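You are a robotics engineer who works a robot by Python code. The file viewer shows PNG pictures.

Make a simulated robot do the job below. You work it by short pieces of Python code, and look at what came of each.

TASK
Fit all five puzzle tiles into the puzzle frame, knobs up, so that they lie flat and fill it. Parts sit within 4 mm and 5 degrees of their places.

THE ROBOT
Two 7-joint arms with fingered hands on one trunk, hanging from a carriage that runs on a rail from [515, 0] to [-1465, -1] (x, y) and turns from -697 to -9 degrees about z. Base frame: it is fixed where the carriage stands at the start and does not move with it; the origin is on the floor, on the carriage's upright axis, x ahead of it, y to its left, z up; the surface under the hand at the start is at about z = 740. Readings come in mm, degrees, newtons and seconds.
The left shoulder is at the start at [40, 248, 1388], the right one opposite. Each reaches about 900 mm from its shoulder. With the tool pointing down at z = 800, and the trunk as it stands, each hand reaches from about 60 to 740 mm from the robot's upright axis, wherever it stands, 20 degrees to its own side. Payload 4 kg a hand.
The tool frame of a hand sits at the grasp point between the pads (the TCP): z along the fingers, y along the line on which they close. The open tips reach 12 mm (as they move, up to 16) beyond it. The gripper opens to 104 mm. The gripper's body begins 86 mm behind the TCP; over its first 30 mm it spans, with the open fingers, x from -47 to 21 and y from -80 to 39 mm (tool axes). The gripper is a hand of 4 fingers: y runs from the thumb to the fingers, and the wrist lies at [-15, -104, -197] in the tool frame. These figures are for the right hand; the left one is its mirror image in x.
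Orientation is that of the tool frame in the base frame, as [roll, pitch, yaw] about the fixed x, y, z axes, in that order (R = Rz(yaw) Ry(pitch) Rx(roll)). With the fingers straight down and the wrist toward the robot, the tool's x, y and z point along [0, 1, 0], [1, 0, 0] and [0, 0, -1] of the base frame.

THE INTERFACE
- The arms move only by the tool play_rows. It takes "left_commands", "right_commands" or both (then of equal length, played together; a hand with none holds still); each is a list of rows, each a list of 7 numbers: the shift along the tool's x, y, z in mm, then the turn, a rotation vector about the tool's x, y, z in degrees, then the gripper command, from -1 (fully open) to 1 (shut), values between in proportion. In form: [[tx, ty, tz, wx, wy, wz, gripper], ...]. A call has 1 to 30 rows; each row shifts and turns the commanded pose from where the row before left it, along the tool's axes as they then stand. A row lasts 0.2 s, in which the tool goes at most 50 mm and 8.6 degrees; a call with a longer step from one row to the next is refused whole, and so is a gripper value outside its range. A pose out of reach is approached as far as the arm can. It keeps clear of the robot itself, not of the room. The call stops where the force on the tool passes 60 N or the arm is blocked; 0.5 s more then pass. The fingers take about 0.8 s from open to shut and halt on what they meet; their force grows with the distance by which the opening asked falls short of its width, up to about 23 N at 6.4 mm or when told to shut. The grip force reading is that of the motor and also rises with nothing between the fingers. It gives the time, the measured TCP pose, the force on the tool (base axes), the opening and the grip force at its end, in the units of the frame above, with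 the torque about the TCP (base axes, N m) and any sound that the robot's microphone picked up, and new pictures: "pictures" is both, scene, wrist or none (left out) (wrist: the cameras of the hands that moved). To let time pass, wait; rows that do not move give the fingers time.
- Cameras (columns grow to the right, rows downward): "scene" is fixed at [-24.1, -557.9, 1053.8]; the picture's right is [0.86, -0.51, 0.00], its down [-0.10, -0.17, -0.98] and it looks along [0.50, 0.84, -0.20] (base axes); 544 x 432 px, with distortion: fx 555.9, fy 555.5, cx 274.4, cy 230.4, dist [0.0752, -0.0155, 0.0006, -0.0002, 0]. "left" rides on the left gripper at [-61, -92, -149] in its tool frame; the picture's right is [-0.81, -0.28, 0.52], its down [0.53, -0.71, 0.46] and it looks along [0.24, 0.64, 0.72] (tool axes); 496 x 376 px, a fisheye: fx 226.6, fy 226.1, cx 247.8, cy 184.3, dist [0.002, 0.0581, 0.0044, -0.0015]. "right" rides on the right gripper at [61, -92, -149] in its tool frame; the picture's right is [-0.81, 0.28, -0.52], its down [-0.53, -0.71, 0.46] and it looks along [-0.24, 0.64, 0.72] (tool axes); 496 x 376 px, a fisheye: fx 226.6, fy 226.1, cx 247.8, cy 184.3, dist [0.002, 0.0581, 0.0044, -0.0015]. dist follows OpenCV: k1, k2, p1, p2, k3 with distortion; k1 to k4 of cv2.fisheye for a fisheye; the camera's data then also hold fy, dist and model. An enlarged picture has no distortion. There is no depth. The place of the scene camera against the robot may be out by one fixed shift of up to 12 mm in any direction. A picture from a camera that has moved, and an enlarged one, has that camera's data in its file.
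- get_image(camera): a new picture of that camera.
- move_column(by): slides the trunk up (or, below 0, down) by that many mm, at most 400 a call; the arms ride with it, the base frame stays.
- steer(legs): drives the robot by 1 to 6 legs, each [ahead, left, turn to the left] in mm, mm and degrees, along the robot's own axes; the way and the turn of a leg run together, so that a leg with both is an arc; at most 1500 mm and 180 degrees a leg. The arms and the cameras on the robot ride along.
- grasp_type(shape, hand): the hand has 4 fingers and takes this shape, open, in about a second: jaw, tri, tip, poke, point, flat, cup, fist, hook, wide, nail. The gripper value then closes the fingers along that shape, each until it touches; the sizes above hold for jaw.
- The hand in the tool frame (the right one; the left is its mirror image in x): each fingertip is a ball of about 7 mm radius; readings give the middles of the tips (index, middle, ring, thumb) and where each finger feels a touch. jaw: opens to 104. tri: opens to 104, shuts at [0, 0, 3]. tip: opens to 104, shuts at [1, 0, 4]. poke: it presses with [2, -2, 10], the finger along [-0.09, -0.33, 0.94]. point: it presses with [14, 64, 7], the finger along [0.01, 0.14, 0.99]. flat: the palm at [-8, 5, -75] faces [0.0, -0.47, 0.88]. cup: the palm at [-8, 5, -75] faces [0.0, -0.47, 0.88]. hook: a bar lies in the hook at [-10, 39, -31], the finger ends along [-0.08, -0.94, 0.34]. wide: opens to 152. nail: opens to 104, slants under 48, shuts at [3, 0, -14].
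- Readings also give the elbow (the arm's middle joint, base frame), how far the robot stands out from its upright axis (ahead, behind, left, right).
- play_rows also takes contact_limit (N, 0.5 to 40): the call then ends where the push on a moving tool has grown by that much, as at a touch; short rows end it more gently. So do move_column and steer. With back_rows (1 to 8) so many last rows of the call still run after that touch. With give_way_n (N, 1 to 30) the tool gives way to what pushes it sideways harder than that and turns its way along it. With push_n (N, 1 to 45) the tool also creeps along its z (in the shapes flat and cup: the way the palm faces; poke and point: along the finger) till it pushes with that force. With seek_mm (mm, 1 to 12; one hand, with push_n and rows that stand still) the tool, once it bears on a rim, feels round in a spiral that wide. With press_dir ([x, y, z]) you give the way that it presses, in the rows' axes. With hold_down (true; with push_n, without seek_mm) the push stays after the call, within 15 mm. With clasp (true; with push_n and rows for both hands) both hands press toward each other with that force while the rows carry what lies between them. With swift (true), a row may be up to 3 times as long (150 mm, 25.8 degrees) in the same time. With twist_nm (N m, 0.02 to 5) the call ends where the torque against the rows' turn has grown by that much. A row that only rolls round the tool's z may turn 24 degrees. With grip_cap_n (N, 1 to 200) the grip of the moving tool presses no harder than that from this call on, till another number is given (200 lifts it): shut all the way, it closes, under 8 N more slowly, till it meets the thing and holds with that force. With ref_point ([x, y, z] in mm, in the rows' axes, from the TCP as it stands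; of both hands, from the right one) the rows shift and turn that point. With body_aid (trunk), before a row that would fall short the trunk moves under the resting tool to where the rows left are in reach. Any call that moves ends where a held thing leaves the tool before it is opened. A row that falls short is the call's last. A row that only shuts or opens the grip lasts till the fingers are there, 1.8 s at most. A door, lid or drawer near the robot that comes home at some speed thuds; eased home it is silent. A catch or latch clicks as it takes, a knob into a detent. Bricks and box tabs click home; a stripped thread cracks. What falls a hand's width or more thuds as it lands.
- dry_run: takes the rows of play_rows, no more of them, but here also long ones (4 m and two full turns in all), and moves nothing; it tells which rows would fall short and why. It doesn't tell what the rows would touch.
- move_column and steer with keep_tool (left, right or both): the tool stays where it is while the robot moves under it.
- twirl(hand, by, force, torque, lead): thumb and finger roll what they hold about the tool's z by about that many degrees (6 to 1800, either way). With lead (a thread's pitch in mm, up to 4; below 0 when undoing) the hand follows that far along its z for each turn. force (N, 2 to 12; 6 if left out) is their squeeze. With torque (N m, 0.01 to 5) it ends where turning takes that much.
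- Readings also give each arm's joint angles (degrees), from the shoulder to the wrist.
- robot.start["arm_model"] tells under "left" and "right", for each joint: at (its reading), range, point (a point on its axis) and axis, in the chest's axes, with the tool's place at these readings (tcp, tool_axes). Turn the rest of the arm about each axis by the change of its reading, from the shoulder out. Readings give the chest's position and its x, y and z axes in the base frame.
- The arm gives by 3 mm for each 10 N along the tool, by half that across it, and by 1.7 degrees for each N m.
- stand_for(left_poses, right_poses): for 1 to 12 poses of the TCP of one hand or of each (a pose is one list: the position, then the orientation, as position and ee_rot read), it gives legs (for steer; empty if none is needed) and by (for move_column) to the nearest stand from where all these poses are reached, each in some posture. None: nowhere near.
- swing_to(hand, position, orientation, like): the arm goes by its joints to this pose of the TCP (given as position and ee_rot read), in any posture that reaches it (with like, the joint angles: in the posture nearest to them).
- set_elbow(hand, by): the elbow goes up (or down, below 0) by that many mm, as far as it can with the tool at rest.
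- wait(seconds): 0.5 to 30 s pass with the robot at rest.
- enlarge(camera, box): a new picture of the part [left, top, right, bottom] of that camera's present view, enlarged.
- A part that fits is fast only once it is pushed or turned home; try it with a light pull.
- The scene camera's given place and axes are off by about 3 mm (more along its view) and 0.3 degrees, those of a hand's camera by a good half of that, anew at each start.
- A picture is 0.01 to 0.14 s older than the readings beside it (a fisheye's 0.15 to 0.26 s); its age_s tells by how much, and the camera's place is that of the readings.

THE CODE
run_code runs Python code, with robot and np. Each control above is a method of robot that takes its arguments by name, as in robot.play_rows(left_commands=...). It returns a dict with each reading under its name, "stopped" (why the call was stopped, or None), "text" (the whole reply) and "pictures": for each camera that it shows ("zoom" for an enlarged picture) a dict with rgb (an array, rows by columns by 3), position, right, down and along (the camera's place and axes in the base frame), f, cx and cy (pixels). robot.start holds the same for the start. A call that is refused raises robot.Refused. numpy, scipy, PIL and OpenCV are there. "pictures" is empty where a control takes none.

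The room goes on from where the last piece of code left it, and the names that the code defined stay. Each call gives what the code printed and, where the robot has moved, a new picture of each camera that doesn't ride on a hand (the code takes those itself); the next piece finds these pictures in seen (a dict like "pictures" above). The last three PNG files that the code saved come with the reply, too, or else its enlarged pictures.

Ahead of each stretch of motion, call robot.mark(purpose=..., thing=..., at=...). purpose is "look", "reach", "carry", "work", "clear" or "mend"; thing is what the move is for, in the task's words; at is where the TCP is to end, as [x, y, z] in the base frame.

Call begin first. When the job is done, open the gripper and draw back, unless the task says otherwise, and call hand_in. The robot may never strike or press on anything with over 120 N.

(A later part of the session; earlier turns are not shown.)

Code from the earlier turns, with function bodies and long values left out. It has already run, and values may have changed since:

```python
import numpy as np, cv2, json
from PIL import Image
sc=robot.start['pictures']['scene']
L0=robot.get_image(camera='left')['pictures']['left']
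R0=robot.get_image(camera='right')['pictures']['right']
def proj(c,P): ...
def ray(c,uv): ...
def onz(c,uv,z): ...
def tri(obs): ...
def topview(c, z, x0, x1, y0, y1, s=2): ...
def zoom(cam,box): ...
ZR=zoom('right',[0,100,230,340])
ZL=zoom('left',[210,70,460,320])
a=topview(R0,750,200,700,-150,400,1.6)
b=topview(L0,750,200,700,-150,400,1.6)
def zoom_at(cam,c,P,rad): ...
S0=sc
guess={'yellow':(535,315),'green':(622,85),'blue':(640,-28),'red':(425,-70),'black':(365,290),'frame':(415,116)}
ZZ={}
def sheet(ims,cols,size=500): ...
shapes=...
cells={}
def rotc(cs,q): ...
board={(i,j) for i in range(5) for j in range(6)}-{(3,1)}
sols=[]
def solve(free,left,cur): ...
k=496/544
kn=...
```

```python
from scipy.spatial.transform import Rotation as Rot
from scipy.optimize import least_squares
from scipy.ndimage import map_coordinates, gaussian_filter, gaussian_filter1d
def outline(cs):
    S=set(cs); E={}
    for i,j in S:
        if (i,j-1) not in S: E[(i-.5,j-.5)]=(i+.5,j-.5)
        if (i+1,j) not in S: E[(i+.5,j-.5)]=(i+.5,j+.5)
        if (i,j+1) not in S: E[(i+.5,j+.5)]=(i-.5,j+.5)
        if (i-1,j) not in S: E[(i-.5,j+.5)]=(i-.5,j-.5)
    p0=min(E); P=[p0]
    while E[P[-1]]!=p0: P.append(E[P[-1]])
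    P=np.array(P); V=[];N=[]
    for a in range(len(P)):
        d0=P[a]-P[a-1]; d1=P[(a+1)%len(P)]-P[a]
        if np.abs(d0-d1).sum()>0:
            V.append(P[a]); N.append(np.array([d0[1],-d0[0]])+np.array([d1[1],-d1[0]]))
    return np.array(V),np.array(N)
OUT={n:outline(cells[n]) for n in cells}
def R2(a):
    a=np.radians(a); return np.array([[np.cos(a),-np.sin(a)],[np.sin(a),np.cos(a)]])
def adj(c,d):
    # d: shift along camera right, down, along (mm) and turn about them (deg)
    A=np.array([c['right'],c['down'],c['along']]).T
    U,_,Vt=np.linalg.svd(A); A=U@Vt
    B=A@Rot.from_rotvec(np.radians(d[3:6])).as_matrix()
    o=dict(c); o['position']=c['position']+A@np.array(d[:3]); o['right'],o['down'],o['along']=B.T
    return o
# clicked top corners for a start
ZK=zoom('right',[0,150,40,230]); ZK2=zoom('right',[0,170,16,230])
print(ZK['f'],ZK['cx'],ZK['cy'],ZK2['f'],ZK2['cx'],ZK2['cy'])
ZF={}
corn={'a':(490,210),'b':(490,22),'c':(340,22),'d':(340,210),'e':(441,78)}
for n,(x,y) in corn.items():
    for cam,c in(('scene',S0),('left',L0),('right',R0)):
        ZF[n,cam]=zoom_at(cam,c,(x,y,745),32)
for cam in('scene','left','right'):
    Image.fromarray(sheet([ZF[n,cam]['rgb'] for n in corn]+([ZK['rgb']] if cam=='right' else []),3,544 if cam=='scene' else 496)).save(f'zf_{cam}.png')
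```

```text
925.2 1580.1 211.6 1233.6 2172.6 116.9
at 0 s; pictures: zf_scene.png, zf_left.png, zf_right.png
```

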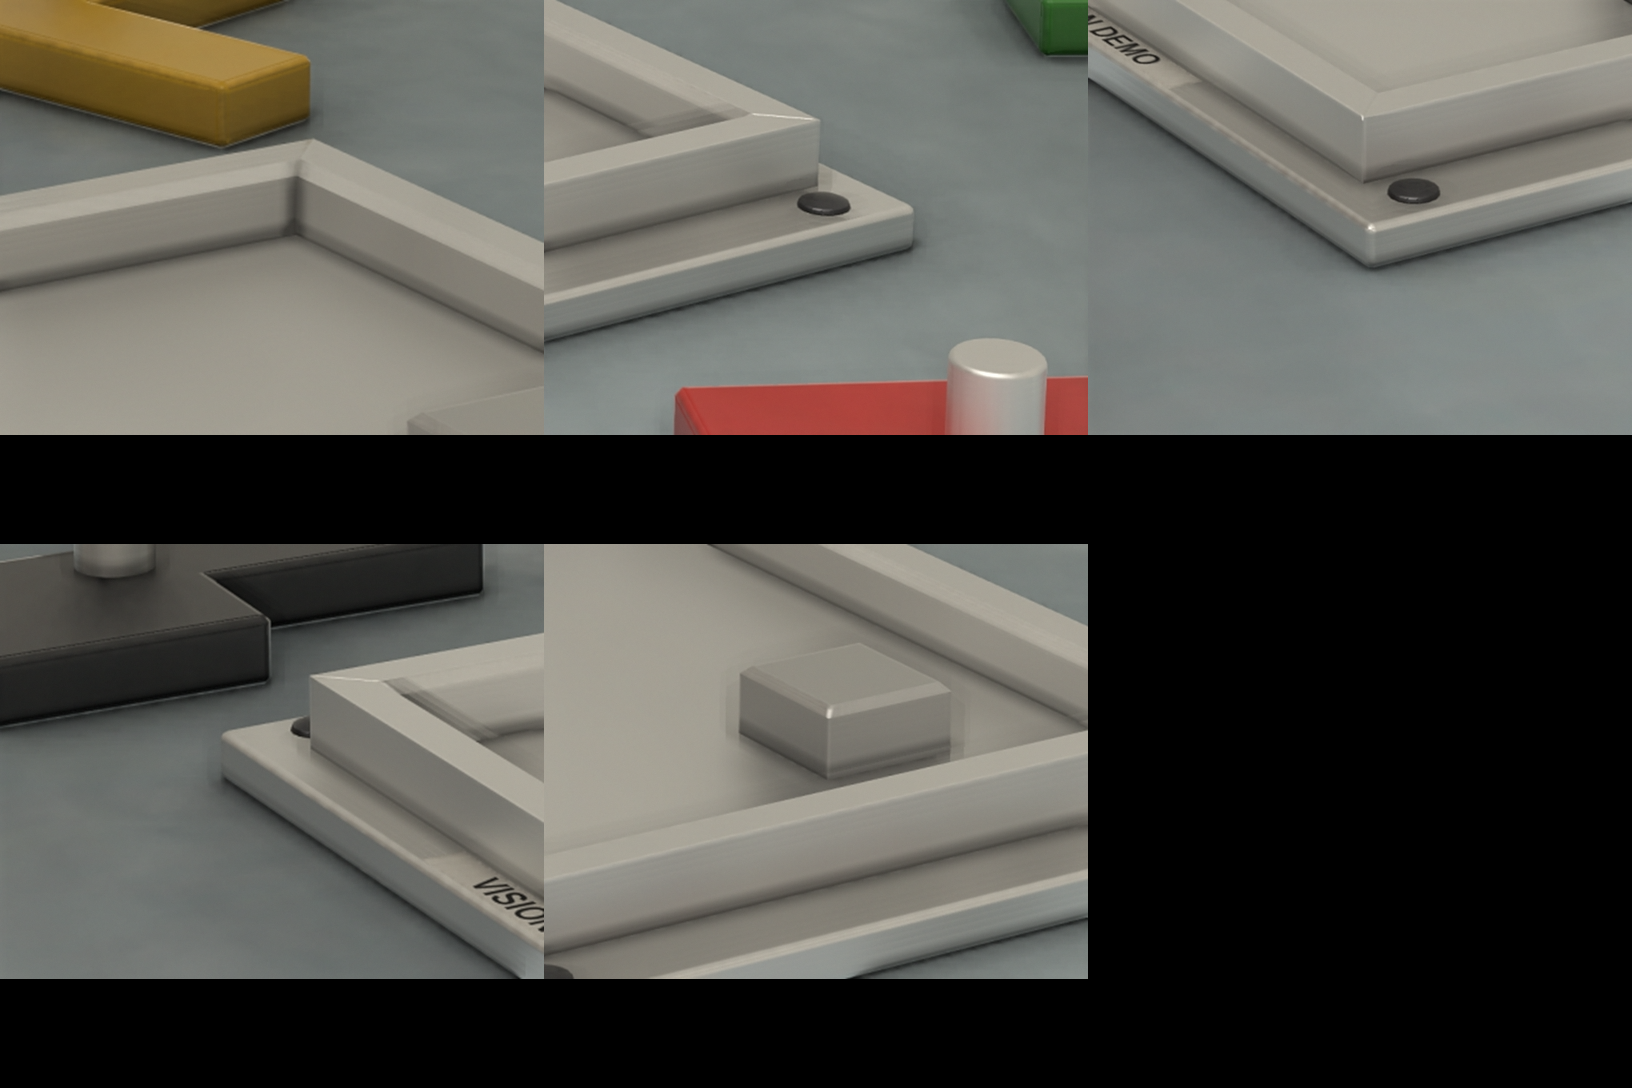

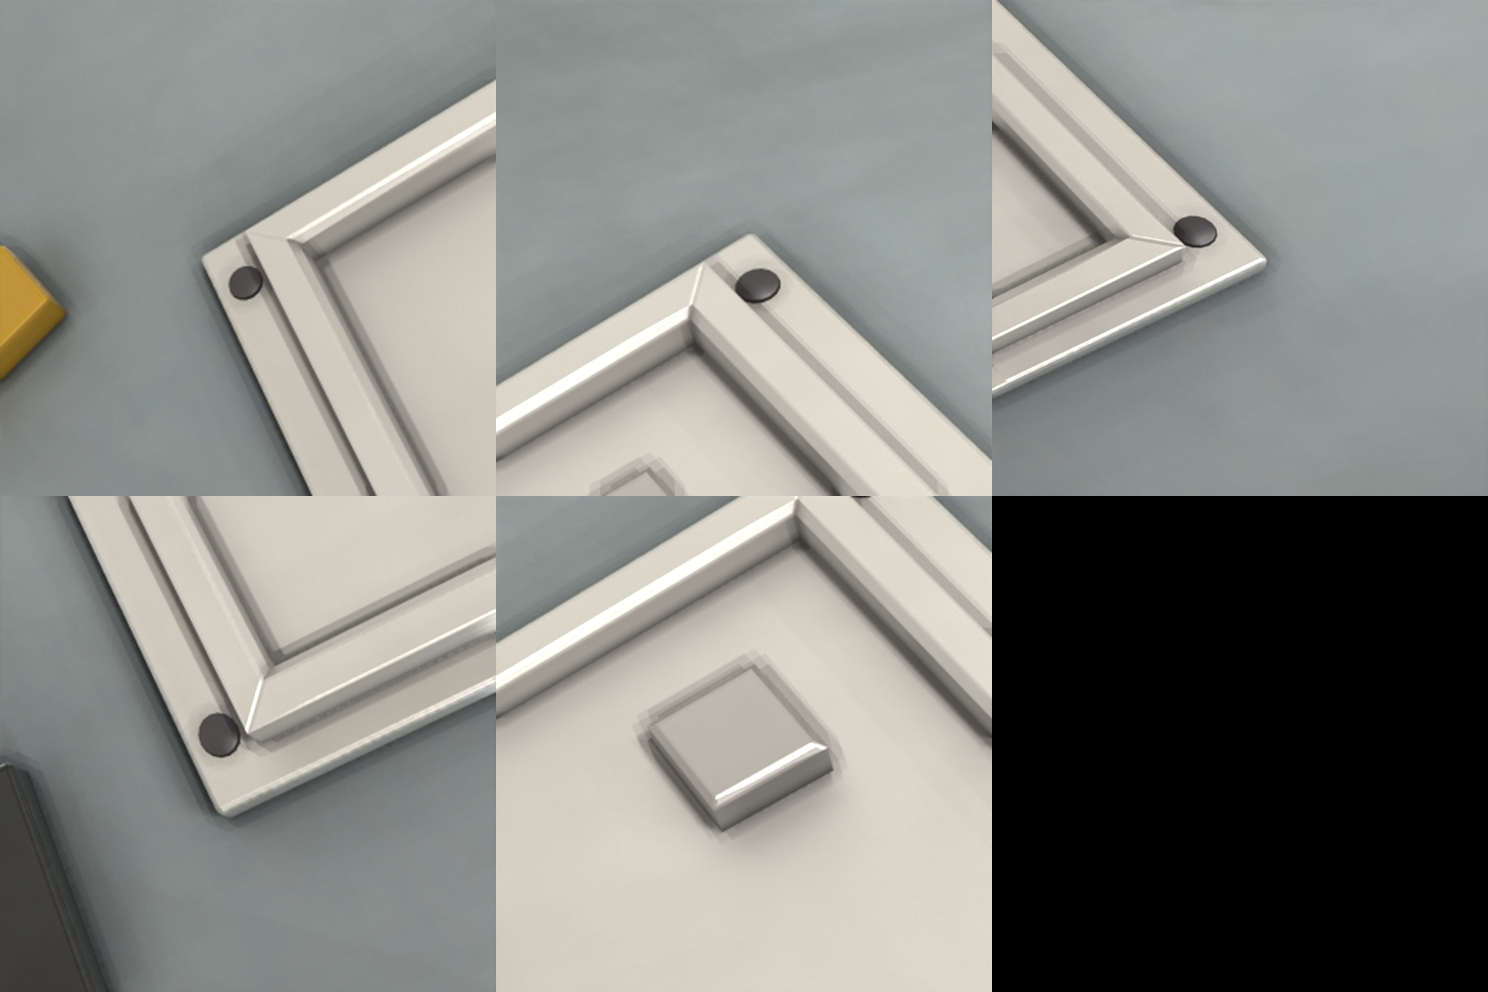

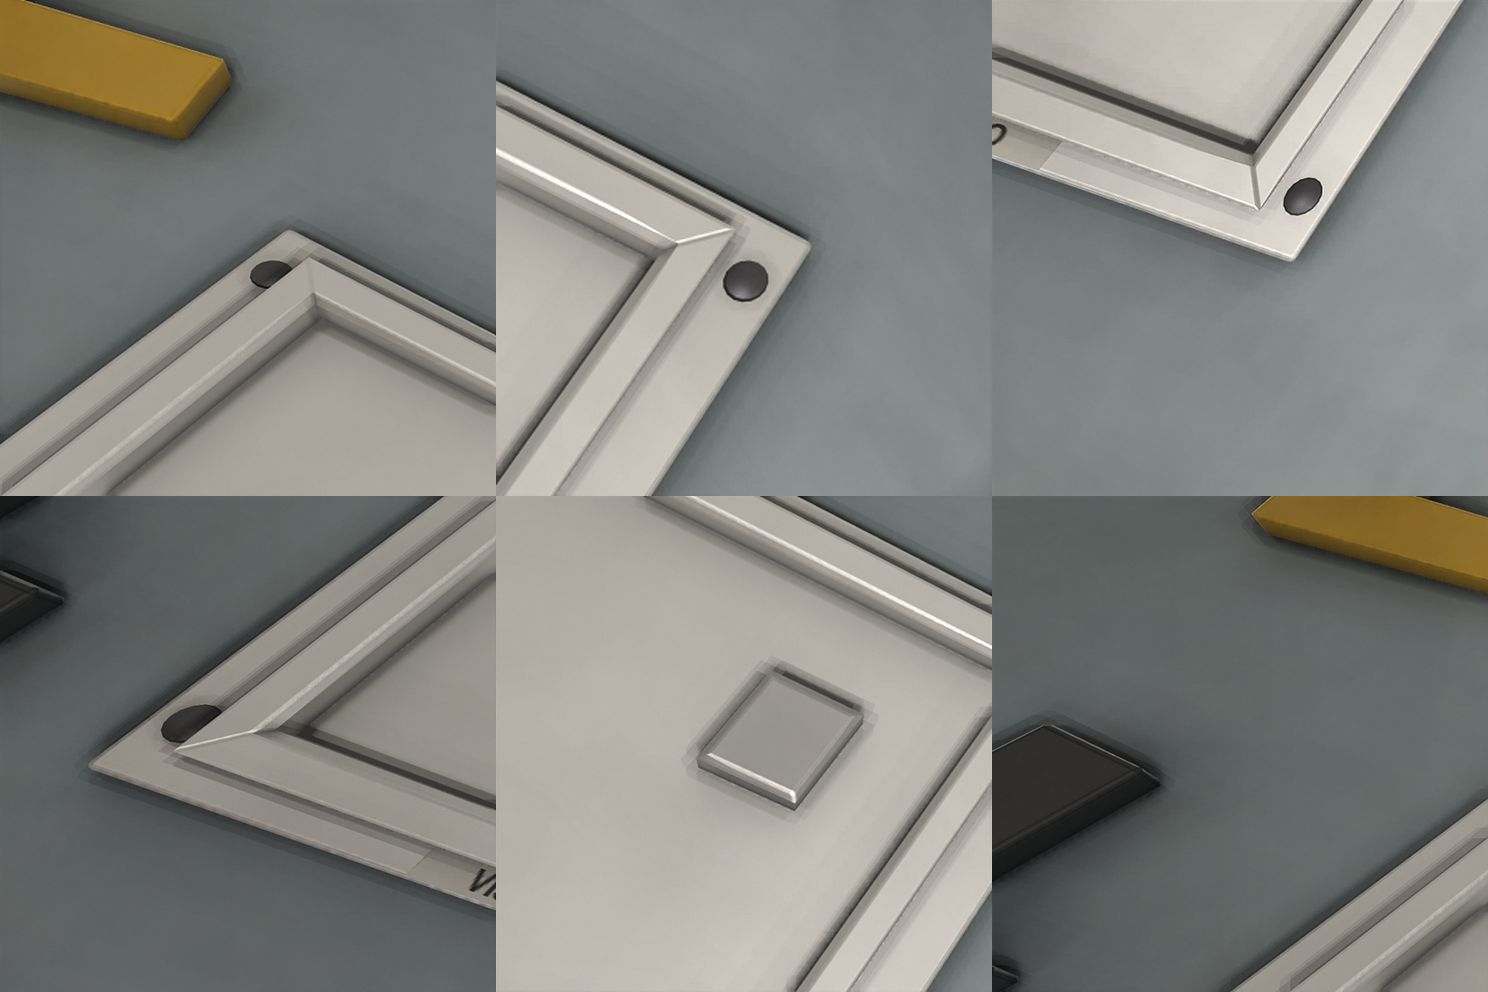

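```python
sg={'a':(1,1),'b':(1,-1),'c':(-1,-1),'d':(-1,1)}
FO=[ # kind, corner, pic corner key, cam, uv
*[('WO',k,k,'scene',v) for k,v in dict(a=(312,139),b=(275,120),c=(277,117),d=(311,133)).items()],
*[('WO',k,k,'left',v) for k,v in dict(a=(248,233),b=(208,263),c=(192,246),d=(247,238)).items()],
*[('WO',k,k,'right',v) for k,v in dict(a=(308,257),b=(238,229),c=(266,208),d=(177,254)).items()],
*[('WI',k,k,'left',v) for k,v in dict(a=(290,239),b=(196,306),c=(138,236),d=(263,182)).items()],
*[('WI',k,k,'right',v) for k,v in dict(a=(314,294),b=(181,243),c=(261,165),d=(254,235)).items()],
*[('WI',k,k,'scene',v) for k,v in dict(b=(211,114),d=(383,137)).items()],
('IF','a','a','scene',(297,234)),('IC','a','a','scene',(297,177)),('IF','a','a','left',(327,261)),('IF','b','b','left',(198,345)),('IF','a','a','right',(319,318)),('IF','b','b','right',(156,260)),
('IC','a','a','right',(316,305)),('IC','b','b','left',(692,317)[0:0] or (196,317)),
*[('SC',k,k,'scene',v) for k,v in dict(b=(280,203),c=(325,190)).items()],
*[('SC',k,k,'left',v) for k,v in dict(a=(246,283),b=(262,285),c=(203,231),d=(219,239)).items()],
*[('SC',k,k,'right',v) for k,v in dict(b=(249,281),c=(311,196)).items()],
*[('WB',k,k,'scene',v) for k,v in dict(b=(275,186),c=(277,181),d=(311,205)).items()],
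('BC','c','e','scene',(286,173)),('BB','c','e','scene',(286,233)),('BC','b','e','scene',(406,148)),('BC','d','e','scene',(196,131)),('BB','d','e','scene',(196,190)),
('BB','c','e','left',(337,273)),('BC','c','e','left',(332,252)),('BB','d','e','left',(227,334)),('BB','c','e','right',(299,312)),('BB','d','e','right',(202,271))]
P={'zt':742.,'th':12.,'p':26.,'g':1.,'kh':20.,'fx':415.,'fy':116.,'fa':0.,'zf':748.,'wh':12.,'ci':1.,'ch':3.,'wo':12.,'sx':70.,'sy':95.,'sz':1.,'bh':12.,'bc':11.,'bch':10.}
for n,v in dict(yellow=(521,312,16),green=(633,87,-33),blue=(657,-31,-16),red=(424,-82,-27),black=(345,280,0)).items():
    P[n+'x'],P[n+'y'],P[n+'a']=map(float,v)
for cam in('scene','left','right'):
    for i in range(6): P[f'{cam}{i}']=0.
def camd(P,cam): return [P[f'{cam}{i}'] for i in range(6)]
def fpt(P,kind,k):
    s=np.array(sg[k]); h=np.array([2.5,3])*P['p']+P['ci']; zf=P['zf']; b=np.array([1,-1.5])*P['p']
    xy,z={'WO':(s*(h+P['wo']),zf+P['wh']),'WI':(s*(h+P['ch']),zf+P['wh']),'IF':(s*h,zf),'IC':(s*h,zf+P['wh']-P['ch']),'WB':(s*(h+P['wo']),zf),
     'SC':(s*np.array([P['sx'],P['sy']]),zf+P['sz']),'BC':(b+s*P['bc'],zf+P['bch']),'BB':(b+s*P['bc'],zf)}[kind]
    return np.r_[R2(P['fa'])@xy+[P['fx'],P['fy']],z]
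def mmres(c,X,uv):
    d=ray(c,uv); v=X-c['position']; e=v-d*(v@d)
    a=np.cross(d,c['down']); a/=np.linalg.norm(a); return np.array([e@a,e@np.cross(d,a)])
KO=[(n,c,ZZ[n,c],uv) for n,o in kn.items() for c,uv in o.items()]+[('black','scene',ZZ['black','scene'],(212,137)),('black','right',ZR,(14,147))]
def priors(P):
    r=[]
    for cam,(s,a) in dict(scene=(7,.3),left=(1.2,.15),right=(1.2,.15)).items():
        d=np.array(camd(P,cam)); r+=list(d[:3]/s)+list(d[3:]/a)
    return r
def res_pts(P):
    r=[]
    for kind,k,pk,cam,uv in FO: r+=list(mmres(adj(ZF[pk,cam],camd(P,cam)),fpt(P,kind,k),uv)/.4)
    for n,cam,c,uv in KO: r+=list(mmres(adj(c,camd(P,cam)),np.array([P[n+'x'],P[n+'y'],P['zt']+P['th']+P['kh']]),uv)/(.4 if c is not ZR else 1.5))
    return r
def fit(P,keys,fun,loss='soft_l1'):
    def f(x):
        Q=dict(P); Q.update(zip(keys,x)); return np.array(fun(Q))
    s=least_squares(f,[P[k] for k in keys],loss=loss,diff_step=None,x_scale=1.0)
    Q=dict(P); Q.update(zip(keys,map(float,s.x))); return Q,s
keys=[k for k in P if k not in('th','kh','g','bh') and not (k[:-1] in cells and k[-1]=='a')]
P,s=fit(P,keys,lambda Q:res_pts(Q)+priors(Q))
print({k:round(v,2) for k,v in P.items()}); print(np.round(np.array(res_pts(P)).reshape(-1,2)*.4,1).tolist())
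```

```text
{'zt': 740.89, 'th': 12.0, 'p': 25.97, 'g': 1.0, 'kh': 20.0, 'fx': 413.93, 'fy': 117.34, 'fa': -0.07, 'zf': 749.5, 'wh': 11.73, 'ci': -0.03, 'ch': 2.02, 'wo': 10.05, 'sx': 69.78, 'sy': 95.93, 'sz': 0.33, 'bh': 12.0, 'bc': 12.33, 'bch': 10.16, 'yellowx': 526.57, 'yellowy': 333.51, 'yellowa': 16.0, 'greenx': 635.58, 'greeny': 87.9, 'greena': -33.0, 'bluex': 661.13, 'bluey': -31.72, 'bluea': -16.0, 'redx': 424.5, 'redy': -82.26, 'reda': -27.0, 'blackx': 346.59, 'blacky': 296.47, 'blacka': 0.0, 'scene0': -7.32, 'scene1': 9.82, 'scene2': 8.19, 'scene3': 0.04, 'scene4': 0.15, 'scene5': -0.01, 'left0': 1.46, 'left1': 0.46, 'left2': 1.51, 'left3': -0.01, 'left4': -0.02, 'left5': -0.01, 'right0': 0.89, 'right1': -1.04, 'right2': -3.55, 'right3': 0.07, 'right4': -0.01, 'right5': 0.01}
[[-0.3, -0.1], [-0.1, -0.0], [0.2, -0.0], [-0.0, 0.2], [0.1, 0.3], [-0.0, 0.1], [-0.0, -0.1], [-0.6, 0.4], [-0.1, -0.2], [-0.0, 0.3], [-0.0, -0.2], [0.3, 0.1], [0.3, -0.2], [-0.1, 0.1], [0.3, -0.2], [-0.5, -0.0], [0.4, 0.3], [0.1, 0.1], [0.2, 0.1], [-0.0, -0.1], [0.4, -0.1], [0.4, -0.1], [0.1, -0.1], [-0.0, 0.0], [2.2, -0.1], [-0.5, 0.1], [-0.4, -0.4], [-0.5, -0.3], [0.3, 0.0], [0.3, -1.0], [-0.2, -0.1], [-0.2, -0.0], [-0.0, 0.1], [-0.1, -0.0], [-0.0, 0.1], [-0.2, 0.2], [-0.2, 0.3], [-0.0, 0.1], [0.3, 0.2], [0.3, -0.2], [-0.2, 0.2], [0.1, -0.3], [0.3, -0.2], [-0.3, 0.0], [-0.3, 0.2], [-0.1, 0.3], [0.0, -0.1], [0.2, 0.1], [-0.0, -0.1], [0.1, -0.4], [-0.2, 0.2], [-0.0, -0.0], [0.0, -0.0], [0.0, 0.1], [-0.1, -0.2], [-0.2, 0.1], [0.1, 0.0], [-0.0, 0.2], [0.0, 0.0], [-0.1, 0.0], [-0.0, -0.0], [0.1, -0.0], [0.0, -0.2], [0.0, 0.2]]
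at 0 s; pictures: none, as the robot has not moved
```

```python
def rings(n,P):
    V,N=OUT[n]; g=P['g']; bt=P.get('bt',.7); bb=P.get('bb',.7); th=P['th']
    return np.array([np.c_[V*P['p']-N*(g+i),np.full(len(V),z)] for i,z in((bb,0),(0,bb),(0,th-bt),(bt,th))])
def tileT(n,P):
    R=Rot.from_euler('xyz',[P.get(n+'r',0),P.get(n+'q',0),P[n+'a']],degrees=True).as_matrix()
    piv=np.array([0,0,P['th']+P['kh']/2])
    t=np.array([P[n+'x'],P[n+'y'],P.get(n+'z',P['zt'])])+piv-R@piv
    return R,t
def wrings(n,P):
    R,t=tileT(n,P); return rings(n,P)@R.T+t
def knobpts(n,P,r=7.):
    R,t=tileT(n,P); a=np.linspace(0,2*np.pi,24,endpoint=False)
    return np.vstack([np.c_[r*np.cos(a),r*np.sin(a),np.full(24,z)] for z in(P['th'],P['th']+P['kh'])])@R.T+t
def mask_of(c,W,ss=3):
    H,Wd=c['rgb'].shape[:2]; m=np.zeros((H*ss,Wd*ss),np.uint8); U=(proj(c,W)+.5)*ss-.5
    U=np.round(np.clip(U,-20000,20000)*16).astype(np.int32)
    for l in range(len(W)): cv2.fillPoly(m,[U[l]],1,shift=4)
    nv=W.shape[1]
    for l in range(len(W)-1):
        for a in range(nv):
            b=(a+1)%nv; cv2.fillPoly(m,[np.array([U[l,a],U[l,b],U[l+1,b],U[l+1,a]])],1,shift=4)
    return m
def feat(rgb,n):
    f=rgb.astype(float)+4; s=f.sum(-1); r,g,b=f[...,0],f[...,1],f[...,2]
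    if n=='black': return -np.log(s)*.25
    return {'red':(r-(g+b)/2),'green':(g-(r+b)/2),'blue':(b-r),'yellow':((r+g)/2-b)}[n]/(s+60)
def find_edges(n,c,P,srch=3.,step=2.5,occ=None,minq=.02,only_top=False):
    W=wrings(n,P); ss=3; m=mask_of(c,W,ss); F=gaussian_filter(feat(c['rgb'],n),.8); H,Wd=F.shape
    km=np.zeros((H,Wd),np.uint8); cv2.fillConvexPoly(km,cv2.convexHull(np.clip(proj(c,knobpts(n,P,9.)),-9999,9999).astype(np.int32)),1)
    if occ is not None: km|=occ
    out=[]; nv=W.shape[1]
    segs=[((l,a),(l,(a+1)%nv)) for l in range(4) for a in range(nv)]+[((1,a),(2,a)) for a in range(nv)]
    seen_=set()
    for A,B in segs:
        L=np.linalg.norm(W[A]-W[B]); 
        for d in np.arange(2.5,L-2.4,step):
            t=d/L; X=W[A]*(1-t)+W[B]*t; u=proj(c,X); tg=proj(c,X+(W[B]-W[A])/L*.5)-u; tg/=np.linalg.norm(tg); nr=np.array([tg[1],-tg[0]])
            if not(8<u[0]<Wd-9 and 8<u[1]<H-9): continue
            def M(q): return m[int(round((q[1]+.5)*ss-.5)),int(round((q[0]+.5)*ss-.5))]
            a_,b_=M(u+nr*.6),M(u-nr*.6)
            if a_==b_: continue
            if a_: nr=-nr
            if only_top and A[0]<2: continue
            key=(A[1],B[1],round(d,1))
            if key in seen_: continue
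            seen_.add(key)
            # mm per pixel across the edge
            r0,r1=ray(c,u),ray(c,u+nr); e=(W[B]-W[A])/L; nn=np.cross(r0,e); nn/=np.linalg.norm(nn)
            mpp=abs((r1-r0)@nn)*np.linalg.norm(X-c['position'])
            R_=max(3,srch/mpp); ts=np.arange(-R_-2,R_+2,.25); Q=u+ts[:,None]*nr
            if Q.min()<0 or Q[:,0].max()>Wd-1 or Q[:,1].max()>H-1: continue
            if km[Q[:,1].round().astype(int),Q[:,0].round().astype(int)].any(): continue
            v=np.mean([map_coordinates(F,[(Q+k*tg)[:,1],(Q+k*tg)[:,0]],order=1,mode='nearest') for k in(-2,-1,0,1,2)],0)
            gr=-gaussian_filter1d(v,3,order=1); i=np.argmax(gr)
            if i<6 or i>len(ts)-7: continue
            q=v[max(0,i-12)]-v[min(len(v)-1,i+12)]
            if q<minq: continue
            uo=u+ts[i]*nr
            out.append((A,B,t,uo,nr,mpp))
    if not out: return None
    return dict(n=n,A=np.array([o[0] for o in out]),B=np.array([o[1] for o in out]),t=np.array([o[2] for o in out]),u=np.array([o[3] for o in out]),nr=np.array([o[4] for o in out]),mpp=np.array([o[5] for o in out]))
def res_edges(E,c,P):
    W=wrings(E['n'],P); X=W[E['A'][:,0],E['A'][:,1]]*(1-E['t'][:,None])+W[E['B'][:,0],E['B'][:,1]]*E['t'][:,None]
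    return ((proj(c,X)-E['u'])*E['nr']).sum(1)*E['mpp']
def draw(c,P,names,Es=(),sc=2):
    im=cv2.resize(c['rgb'],None,fx=sc,fy=sc,interpolation=cv2.INTER_CUBIC).copy()
    def pl(W,col): cv2.polylines(im,[np.round(np.clip((proj(c,W)+.5)*sc-.5,-9999,9999)*16).astype(np.int32)],True,col,1,cv2.LINE_AA,shift=4)
    for n in names:
        if n=='frame':
            for kind in('WO','WI','IF'): pl(np.array([fpt(P,kind,k) for k in 'abcd']),(255,0,255))
            pl(np.array([fpt(P,'BC',k) for k in 'abcd']),(255,0,255)); continue
        W=wrings(n,P); pl(W[1],(0,255,255)); pl(W[2],(255,255,0)); K=knobpts(n,P); pl(K[:24],(255,0,255)); pl(K[24:],(255,0,255))
    for E in Es:
        if E is None: continue
        for u in E['u']: cv2.circle(im,tuple(np.round((u+.5)*sc-.5).astype(int).tolist()),2,(255,255,255),-1)
    return im
FO=[o for o in FO if not(o[0]=='IF' and o[3]=='left' and o[1]=='a')]
P.update(bt=.7,bb=.7,zt=741.3,kh=20.)
views=[(n,cam,ZZ[n,cam]) for n in cells for cam in('scene','left','right') if not(cam=='left' and n in('black','yellow'))]
for it,sr in enumerate((5,3,1.5,1.2)):
    Es=[(cam,c,find_edges(n,adj(c,camd(P,cam)),P,sr)) for n,cam,c in views]
    def fun(Q):
        r=[res_pts(Q),priors(Q),[(Q['bt']-.7)/.3,(Q['bb']-.7)/.5]]
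        for cam,c,E in Es:
            if E is not None: r.append(res_edges(E,adj(c,camd(Q,cam)),Q)/.6)
        return np.concatenate(r)
    keys=[k for k in P if k not in('bh',)] if it>0 else [n+s for n in cells for s in 'xya']
    P,s=fit(P,keys,fun)
    print({k:round(v,2) for k,v in P.items()})
for cam,c,E in Es:
    if E is not None: r=res_edges(E,adj(c,camd(P,cam)),P); print(E['n'],cam,len(r),r.mean().round(2),r.std().round(2))
Image.fromarray(sheet([draw(adj(c,camd(P,cam)),P,[E['n']],[E]) for cam,c,E in Es if E is not None],5,400)).save('fit.png')
```

```text
{'zt': 741.3, 'th': 12.0, 'p': 25.97, 'g': 1.0, 'kh': 20.0, 'fx': 413.93, 'fy': 117.34, 'fa': -0.07, 'zf': 749.5, 'wh': 11.73, 'ci': -0.03, 'ch': 2.02, 'wo': 10.05, 'sx': 69.78, 'sy': 95.93, 'sz': 0.33, 'bh': 12.0, 'bc': 12.33, 'bch': 10.16, 'yellowx': 526.82, 'yellowy': 333.66, 'yellowa': 16.42, 'greenx': 636.17, 'greeny': 87.79, 'greena': -30.47, 'bluex': 661.83, 'bluey': -31.91, 'bluea': -16.35, 'redx': 424.65, 'redy': -82.86, 'reda': -27.04, 'blackx': 346.75, 'blacky': 296.96, 'blacka': -2.24, 'scene0': -7.32, 'scene1': 9.82, 'scene2': 8.19, 'scene3': 0.04, 'scene4': 0.15, 'scene5': -0.01, 'left0': 1.46, 'left1': 0.46, 'left2': 1.51, 'left3': -0.01, 'left4': -0.02, 'left5': -0.01, 'right0': 0.89, 'right1': -1.04, 'right2': -3.55, 'right3': 0.07, 'right4': -0.01, 'right5': 0.01, 'bt': 0.7, 'bb': 0.7}
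{'zt': 745.59, 'th': 10.86, 'p': 25.81, 'g': 1.21, 'kh': 19.36, 'fx': 412.41, 'fy': 116.2, 'fa': -0.04, 'zf': 752.69, 'wh': 11.65, 'ci': -0.06, 'ch': 1.96, 'wo': 9.97, 'sx': 69.27, 'sy': 95.24, 'sz': 0.31, 'bh': 12.0, 'bc': 12.23, 'bch': 10.09, 'yellowx': 523.98, 'yellowy': 330.62, 'yellowa': 16.43, 'greenx': 632.72, 'greeny': 86.82, 'greena': -30.27, 'bluex': 658.31, 'bluey': -32.01, 'bluea': -16.26, 'redx': 423.03, 'redy': -82.8, 'reda': -26.98, 'blackx': 345.31, 'blacky': 294.13, 'blacka': -2.09, 'scene0': -6.07, 'scene1': 7.56, 'scene2': 10.97, 'scene3': 0.02, 'scene4': 0.05, 'scene5': 0.02, 'left0': 1.46, 'left1': 0.51, 'left2': 1.69, 'left3': 0.05, 'left4': 0.14, 'left5': -0.09, 'right0': 0.98, 'right1': -0.99, 'right2': -4.93, 'right3': -0.01, 'right4': 0.01, 'right5': -0.1, 'bt': 0.26, 'bb': -0.04}
{'zt': 745.66, 'th': 10.87, 'p': 25.8, 'g': 1.17, 'kh': 19.45, 'fx': 412.39, 'fy': 115.99, 'fa': -0.04, 'zf': 752.8, 'wh': 11.64, 'ci': -0.06, 'ch': 1.97, 'wo': 9.96, 'sx': 69.25, 'sy': 95.21, 'sz': 0.32, 'bh': 12.0, 'bc': 12.22, 'bch': 10.09, 'yellowx': 523.78, 'yellowy': 330.19, 'yellowa': 16.44, 'greenx': 632.52, 'greeny': 86.61, 'greena': -30.27, 'bluex': 658.19, 'bluey': -32.17, 'bluea': -16.26, 'redx': 423.0, 'redy': -82.86, 'reda': -26.97, 'blackx': 345.2, 'blacky': 293.74, 'blacka': -2.1, 'scene0': -5.89, 'scene1': 7.38, 'scene2': 11.05, 'scene3': 0.01, 'scene4': 0.05, 'scene5': 0.01, 'left0': 1.43, 'left1': 0.52, 'left2': 1.72, 'left3': 0.06, 'left4': 0.16, 'left5': -0.1, 'right0': 1.01, 'right1': -0.98, 'right2': -4.94, 'right3': -0.01, 'right4': 0.03, 'right5': -0.12, 'bt': 0.16, 'bb': 0.14}
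{'zt': 745.49, 'th': 10.95, 'p': 25.8, 'g': 1.16, 'kh': 19.45, 'fx': 412.42, 'fy': 115.92, 'fa': -0.03, 'zf': 752.67, 'wh': 11.64, 'ci': -0.05, 'ch': 1.97, 'wo': 9.97, 'sx': 69.27, 'sy': 95.24, 'sz': 0.33, 'bh': 12.0, 'bc': 12.22, 'bch': 10.09, 'yellowx': 523.79, 'yellowy': 330.13, 'yellowa': 16.43, 'greenx': 632.57, 'greeny': 86.54, 'greena': -30.26, 'bluex': 658.29, 'bluey': -32.23, 'bluea': -16.25, 'redx': 423.02, 'redy': -82.96, 'reda': -26.97, 'blackx': 345.18, 'blacky': 293.69, 'blacka': -2.09, 'scene0': -5.82, 'scene1': 7.4, 'scene2': 10.84, 'scene3': 0.01, 'scene4': 0.04, 'scene5': 0.01, 'left0': 1.47, 'left1': 0.52, 'left2': 1.7, 'left3': 0.06, 'left4': 0.16, 'left5': -0.11, 'right0': 0.98, 'right1': -0.99, 'right2': -5.02, 'right3': -0.01, 'right4': 0.04, 'right5': -0.13, 'bt': 0.13, 'bb': 0.21}
yellow scene 110 -0.04 0.07
yellow right 128 -0.22 0.17
green scene 72 0.02 0.08
green left 87 -0.01 0.13
green right 87 -0.11 0.09
blue scene 109 0.08 0.07
blue left 129 0.17 0.31
blue right 132 -0.11 0.2
red scene 92 -0.03 0.11
red left 105 0.31 0.44
red right 106 0.14 0.28
black scene 99 0.04 0.09
black right 44 -0.1 0.25
at 0 s; pictures: fit.png
```

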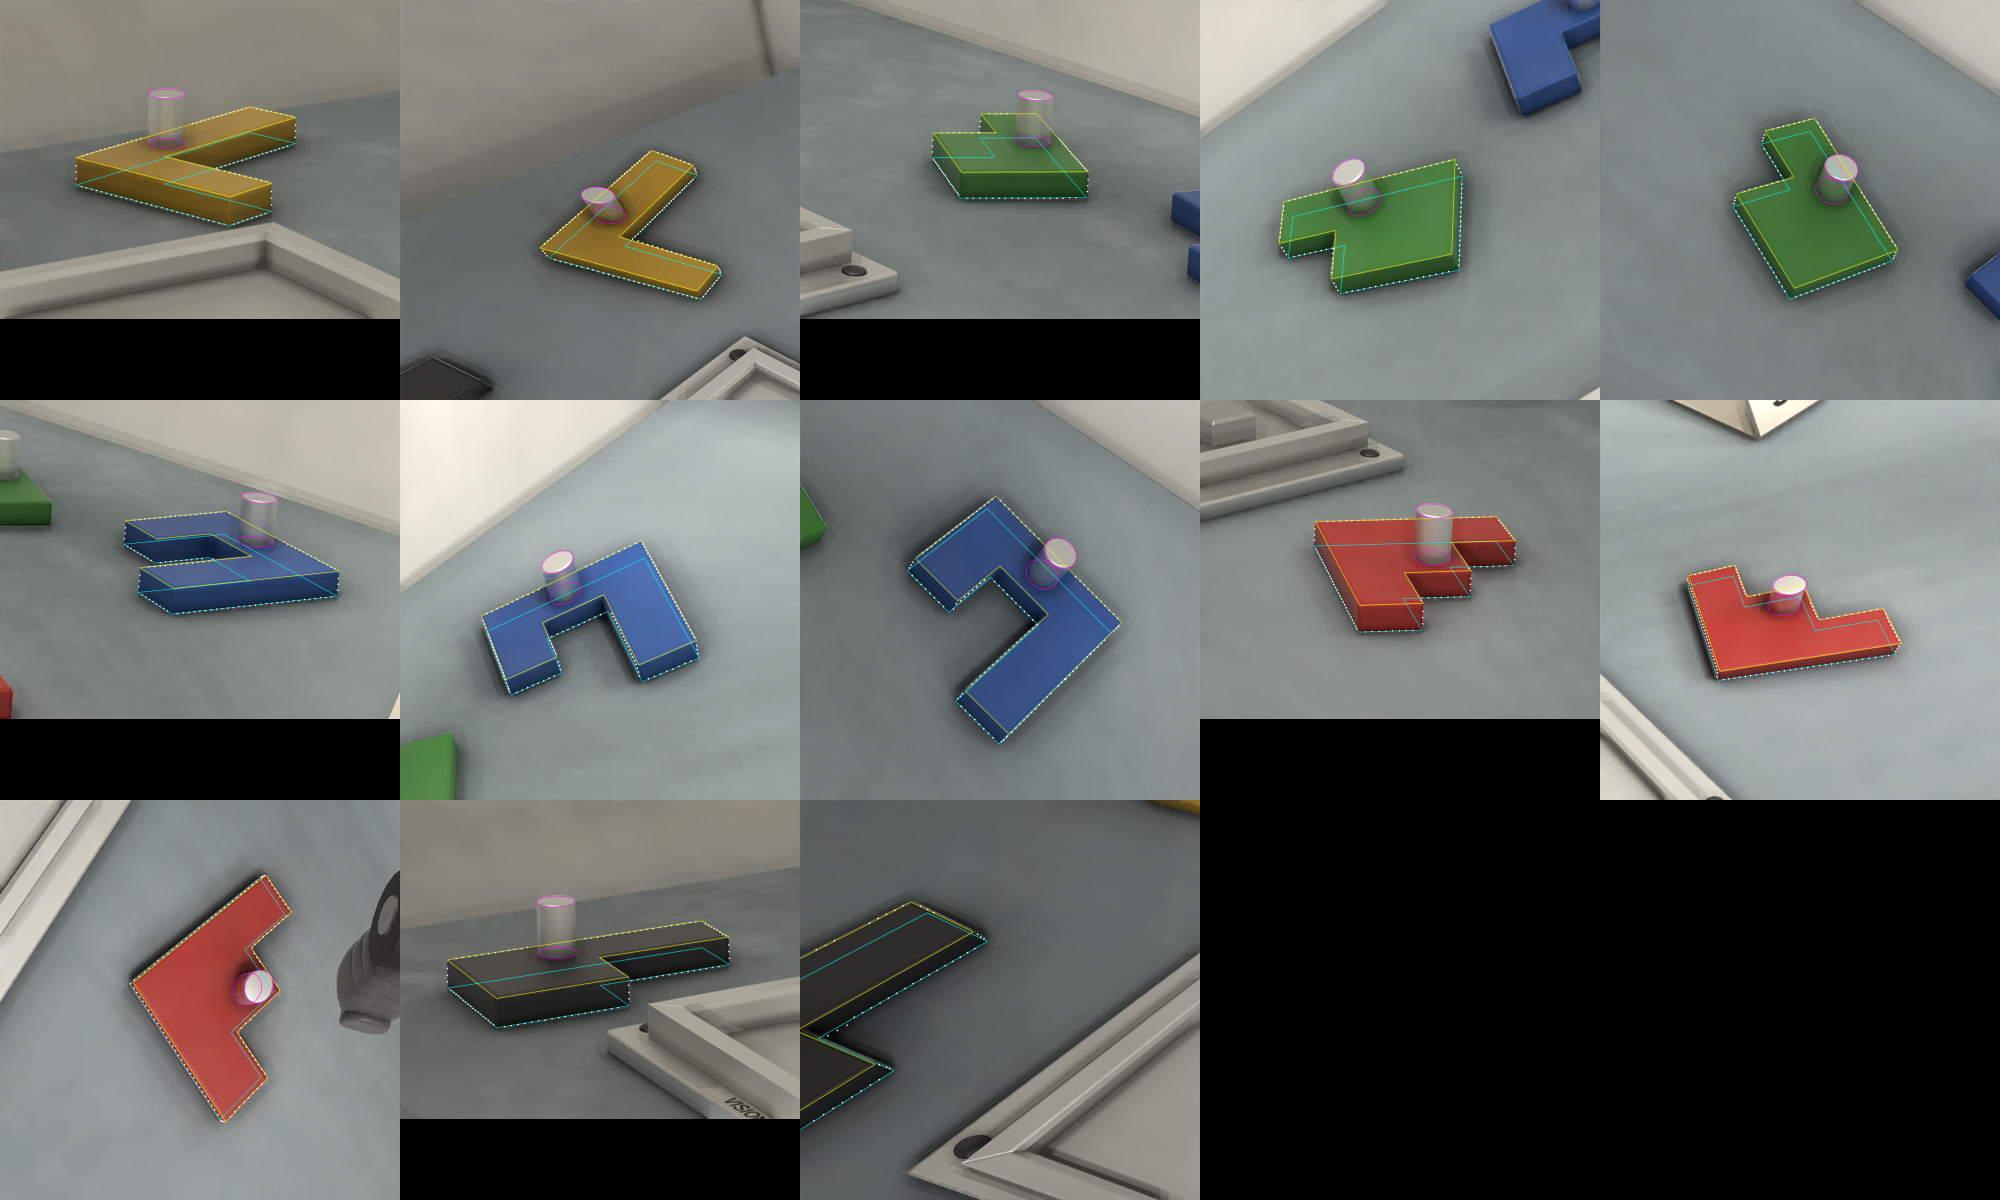

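```python
P['p']=26.
keys=[k for k in P if k not in('bh','p')]
P,s=fit(P,keys,fun)
print({k:round(v,2) for k,v in P.items()})
cR=adj(R0,camd(P,'right')); cL=adj(L0,camd(P,'left')); cS=adj(S0,camd(P,'scene'))
zt=P['zt']
print('table far-left corner',onz(cR,(181/2,159/2),zt),onz(cS,(357,254),zt))
print('table near-left corner',onz(cL,(495/2,694/2),zt),onz(cS,(140,289),zt))
print('back edge',onz(cR,(490/2,372/2),zt),onz(cL,(725/2,128/2),zt))
print('card foot',onz(cL,(826/2,190/2),zt),onz(cL,(727/2,129/2),zt),onz(cR,(708/2,626/2),zt),onz(cR,(548/2,555/2),zt))
print('wall corner', tri([(cR,(160/2,165/2)),(cS,(350,250))]))
print('wall corner ray xy');
for c,uvs in((cR,[(160/2,165/2),(166/2,10/2)]),(cS,[(350,250),(355,100)]),(cL,[(272/2,274/2),(24/2,82/2)])):
    print([np.round(onz(c,uvs[0],z),0) for z in(700,742,780)], ray(c,uvs[0])[:2]/np.linalg.norm(ray(c,uvs[0])[:2]),ray(c,uvs[1])[:2]/np.linalg.norm(ray(c,uvs[1])[:2]))
A=[];b=[]
for c,uv in((cR,(160/2,165/2)),(cS,(350,250)),(cL,(272/2,274/2))):
    d=ray(c,uv)[:2]; d/=np.linalg.norm(d); n_=np.array([-d[1],d[0]]); A.append(n_); b.append(n_@c['position'][:2])
print('corner xy',np.linalg.lstsq(np.array(A),np.array(b),rcond=None))
Image.fromarray(zoom('left',[300,0,496,160])['rgb']).save('card.png')
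Image.fromarray(zoom('scene',[0,0,400,300])['rgb']).resize((1088,870)).save('hands.png')
```

```text
{'zt': 742.12, 'th': 11.03, 'p': 26.0, 'g': 1.17, 'kh': 19.59, 'fx': 413.69, 'fy': 116.13, 'fa': -0.04, 'zf': 749.35, 'wh': 11.73, 'ci': -0.05, 'ch': 1.99, 'wo': 10.04, 'sx': 69.8, 'sy': 95.96, 'sz': 0.33, 'bh': 12.0, 'bc': 12.32, 'bch': 10.17, 'yellowx': 525.91, 'yellowy': 331.96, 'yellowa': 16.43, 'greenx': 635.52, 'greeny': 86.52, 'greena': -30.27, 'bluex': 661.43, 'bluey': -33.15, 'bluea': -16.25, 'redx': 424.37, 'redy': -84.26, 'reda': -26.97, 'blackx': 345.94, 'blacky': 295.23, 'blacka': -2.1, 'scene0': -5.15, 'scene1': 9.54, 'scene2': 5.99, 'scene3': 0.01, 'scene4': 0.05, 'scene5': 0.01, 'left0': 1.39, 'left1': 0.85, 'left2': 2.02, 'left3': 0.06, 'left4': 0.16, 'left5': -0.1, 'right0': 1.56, 'right1': -1.25, 'right2': -4.24, 'right3': -0.0, 'right4': 0.05, 'right5': -0.12, 'bt': 0.14, 'bb': 0.21}
table far-left corner [750.98140745 386.90808908 742.12114552] [741.93301894 381.11527211 742.12114552]
table near-left corner [255.71480143 387.6932205  742.12114552] [252.84303661 379.66077383 742.12114552]
back edge [ 737.52022175 -121.19543607  742.12114552] [ 741.3049745  -177.06191358  742.12114552]
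card foot [ 549.87077808 -177.53811387  742.12114552] [ 737.0138006  -177.25416037  742.12114552] [ 546.05581361 -599.07299155  742.12114552] [ 547.89063583 -271.3293569   742.12114552]
wall corner (array([718.42595492, 385.05546394, 752.72579188]), [5.33071288502833, 5.33071288502817])
wall corner ray xy
[array([757., 434., 700.]), array([722., 397., 742.]), array([691., 364., 780.])] [0.68712252 0.72654157] [0.68563264 0.72794772]
[array([861., 554., 700.]), array([752., 419., 742.]), array([654., 296., 780.])] [0.6257897  0.77999183] [0.62640626 0.77949676]
[array([1484.,  862.,  700.]), array([1365.,  794.,  742.]), array([1259.,  731.,  780.])] [0.86354111 0.50427845] [0.86524754 0.50134489]
corner xy (array([774.3059246 , 448.81889183]), array([6.87916196]), np.int32(2), array([1.71084859, 0.27017974]))
at 0 s; pictures: card.png, hands.png
```

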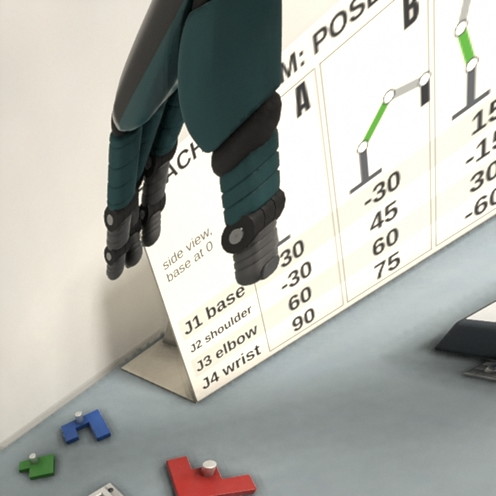

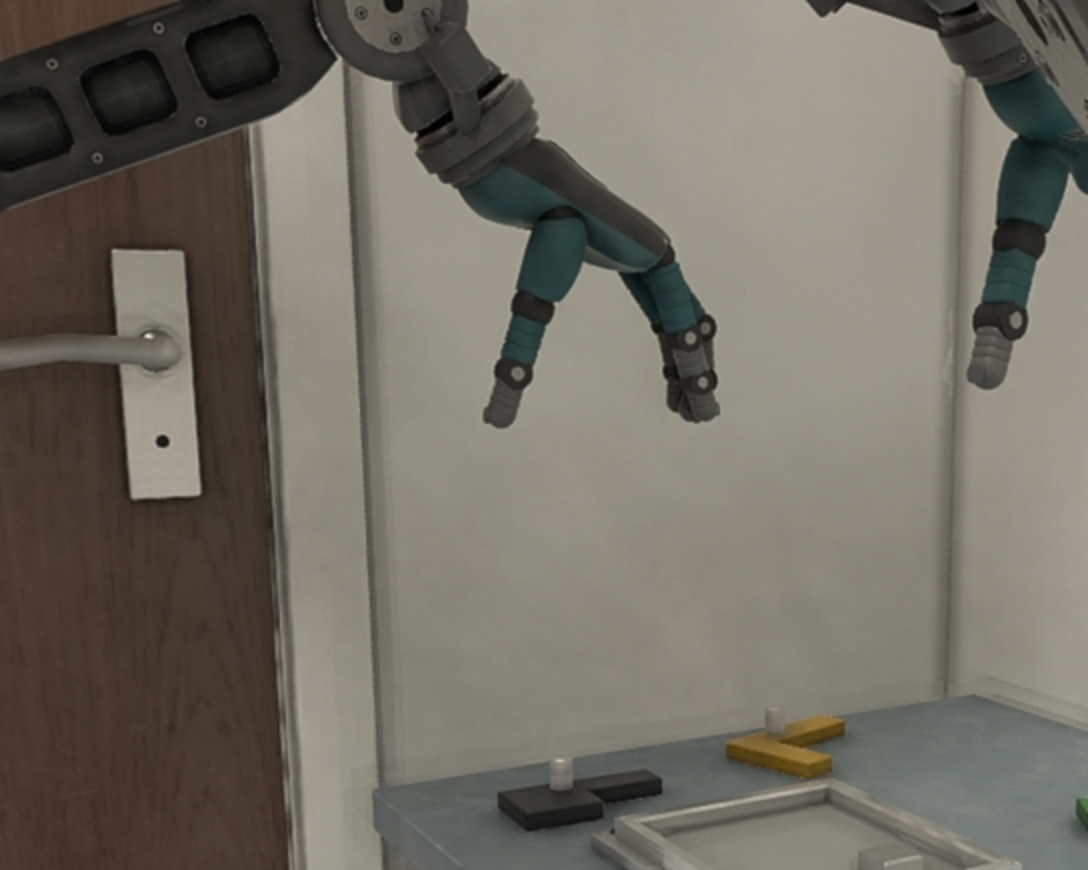

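```python
AM=robot.start['arm_model']
def rodr(ax,a):
    ax=np.array(ax,float); ax/=np.linalg.norm(ax); K=np.array([[0,-ax[2],ax[1]],[ax[2],0,-ax[0]],[-ax[1],ax[0],0]])
    return np.eye(3)+np.sin(a)*K+(1-np.cos(a))*K@K
CH=np.array([-0.2,0.5,1387.9])
def fk(h,q,ch=None,Rc=np.eye(3)):
    ch=CH if ch is None else ch
    m=AM[h]; R=Rc.copy(); t=ch.copy(); pts=[];axs=[]
    for i in range(7):
        p=np.array(m['point'][i]); pts.append(R@p+t); axs.append(R@np.array(m['axis'][i]))
        Ri=rodr(m['axis'][i],np.radians(q[i]-m['at'][i])); t=t+R@(p-Ri@p); R=R@Ri
    return R@np.array(m['tcp'])+t, R@np.array(m['tool_axes']).T, np.array(pts), np.array(axs)
def Rpsi(psi): return Rot.from_euler('xyz',[180,0,90+psi],degrees=True).as_matrix()
def ik(h,p,R,q0,ch=None,Rc=np.eye(3),it=60):
    q=np.array(q0,float); lo,hi=np.array(AM[h]['range']).T
    for _ in range(it):
        t,Rt,pts,axs=fk(h,q,ch,Rc); e=np.r_[p-t,Rot.from_matrix(R@Rt.T).as_rotvec()*200]
        if np.linalg.norm(e)<.2: return q,True
        J=np.vstack([np.cross(axs,t-pts).T,axs.T*200]); free=np.ones(7,bool)
        for _2 in range(3):
            Jf=J*free; dq=np.degrees(Jf.T@np.linalg.solve(Jf@Jf.T+25*np.eye(6),e))
            bad=((q<=lo+1e-6)&(dq<0))|((q>=hi-1e-6)&(dq>0))
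            if not bad.any(): break
            free&=~bad
        q=np.clip(q+dq*min(1,20/np.abs(dq).max()),lo,hi)
    return q,False
sol=sols[0]
def target(n,P):
    q,(i,j)=sol[n]; return R2(P['fa'])@(np.array([i-2,j-2.5])*26)+[P['fx'],P['fy']], 90*q+P['fa']
for n in cells: print(n,round(P[n+'x']),round(P[n+'y']),round(P[n+'a']),'->',target(n,P))
# analytic-ish sweep over the elbow circle
def family(h,p,R,ch=None,Rc=np.eye(3),n=14,seed=0):
    rng=np.random.default_rng(seed); lo,hi=np.array(AM[h]['range']).T; out=[]
    for k in range(n):
        q0=np.array([rng.uniform(-30,80),rng.uniform(0,90),rng.uniform(-90,60),rng.uniform(30,130),rng.uniform(-120,120),rng.uniform(-100,100),rng.uniform(-150,150)])
        q,ok=ik(h,p,R,q0,ch,Rc,40)
        if ok: out.append(q)
    return out
import time
t0=time.time()
q,ok=ik('right',np.array([424,-84,770.]),Rpsi(0),AM['right']['at']); print(q,ok,time.time()-t0)
def dry(h,p,R,cur):
    p0=np.array(cur[h+'_position']); R0_=Rot.from_euler('xyz',cur[h+'_ee_rot'],degrees=True).as_matrix()
    row=list(R0_.T@(np.array(p)-p0))+list(np.degrees(Rot.from_matrix(R0_.T@R).as_rotvec()))+[-1]
    return robot.dry_run(**{h+'_commands':[[float(x) for x in row]]})
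r=dry('right',[424,-84,770],Rpsi(0),robot.start); print(r)
r=dry('right',[466,51,780],Rpsi(-100),robot.start); print(r['text'])
r=dry('right',[526,332,780],Rpsi(100),robot.start); print(r['text'])
```

```text
yellow 526 332 16 -> (array([439.64673148,  51.11464909]), 179.96348213408712)
green 636 87 -30 -> (array([361.6633186 ,  77.16435765]), 179.96348213408712)
blue 661 -33 -16 -> (array([361.71303244, 155.16434181]), 179.96348213408712)
red 424 -84 -27 -> (array([439.67987404, 103.11463853]), -0.03651786591287879)
black 346 295 -2 -> (array([439.7130166 , 155.11462796]), 179.96348213408712)
[ 13.20609164  25.5262275  -62.47767757  88.70545944 -12.18251161
 -56.31782945  71.77424041] True 0.009062767028808594
{'stopped': None, 'text': 'every row is in reach\nright fingertips at the last pose, as now bent (base frame): [[482.0, -78.0, 767.0], [483.0, -95.0, 766.0], [483.0, -112.0, 770.0], [365.0, -85.0, 768.0]]', 'every row is in reach': '', 'right fingertips at the last pose, as now bent (base frame)': [[482.0, -78.0, 767.0], [483.0, -95.0, 766.0], [483.0, -112.0, 770.0], [365.0, -85.0, 768.0]], 'pictures': {}}
right hand would fall short: row 1 (row 1: the arm would meet the robot's body; short by 41.0 mm and 15.0 degrees; the last pose is in reach with the trunk moved by -200.0 mm; with body_aid the robot looks for a place from which the rows are in reach)
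right fingertips at the last pose, as now bent (base frame): [[461.0, -7.0, 777.0], [444.0, -5.0, 776.0], [428.0, -3.0, 780.0], [475.0, 109.0, 778.0]]
right hand would fall short: row 1 (row 1: the arm would meet the robot's body; short by 127.0 mm and 28.0 degrees; no clear posture reaches the last pose from here; with body_aid the robot looks for a place from which the rows are in reach)
right fingertips at the last pose, as now bent (base frame): [[509.0, 388.0, 777.0], [525.0, 392.0, 776.0], [542.0, 395.0, 780.0], [535.0, 274.0, 778.0]]
at 0 s; pictures: scene
```

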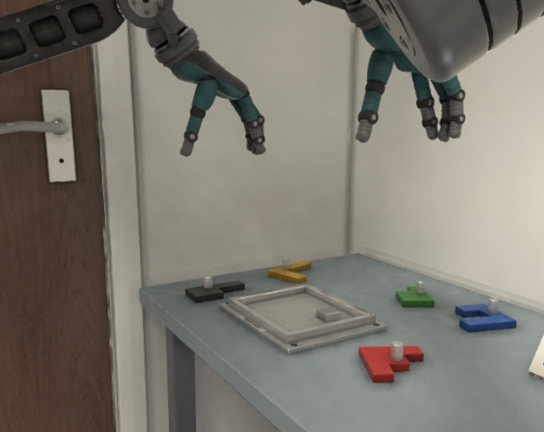

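```python
def rows_between(p0,R0_,wps,g=-1):
    rows=[]
    for p,R in wps:
        rows.append([float(x) for x in list(R0_.T@(np.array(p)-p0))+list(np.degrees(Rot.from_matrix(R0_.T@R).as_rotvec()))+[g]]); p0=np.array(p,float); R0_=R
    return rows
def curpose(h,cur): return np.array(cur[h+'_position']),Rot.from_euler('xyz',cur[h+'_ee_rot'],degrees=True).as_matrix()
pts_={n+'_pick':(P[n+'x'],P[n+'y'],767) for n in cells}
pts_.update({n+'_put':(*target(n,P)[0],775) for n in cells})
cur=robot.start
t0=time.time()
for h in('left','right'):
    for k,p in pts_.items():
        s=''
        for psi in range(-180,180,15):
            f=family(h,np.array(p,float),Rpsi(psi),n=6)
            s+='#' if f else '.'
        print(h,k.ljust(12),s[:12],s[12:],round(time.time()-t0))
```

```text
left yellow_pick  .......##### #########... 5
left green_pick   ..........## ##.......... 11
left blue_pick    ............ ............ 16
left red_pick     ....######## ####........ 20
left black_pick   ############ ############ 22
left yellow_put   ..########## #########... 26
left green_put    ############ ############ 29
left blue_put     ############ ############ 32
left red_put      ############ ############ 36
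left black_put    ############ ############ 39
right yellow_pick  ............ ............ 46
right green_pick   ............ ............ 53
right blue_pick    ............ ............ 59
right red_pick     ############ ############ 62
right black_pick   ............ ............ 69
right yellow_put   ........#### #########... 74
right green_put    .......##### ############ 79
right blue_put     ..........## ##########.. 85
right red_put      .........### #########... 91
right black_put    ...........# #######..... 97
at 0 s; pictures: none, as the robot has not moved
```

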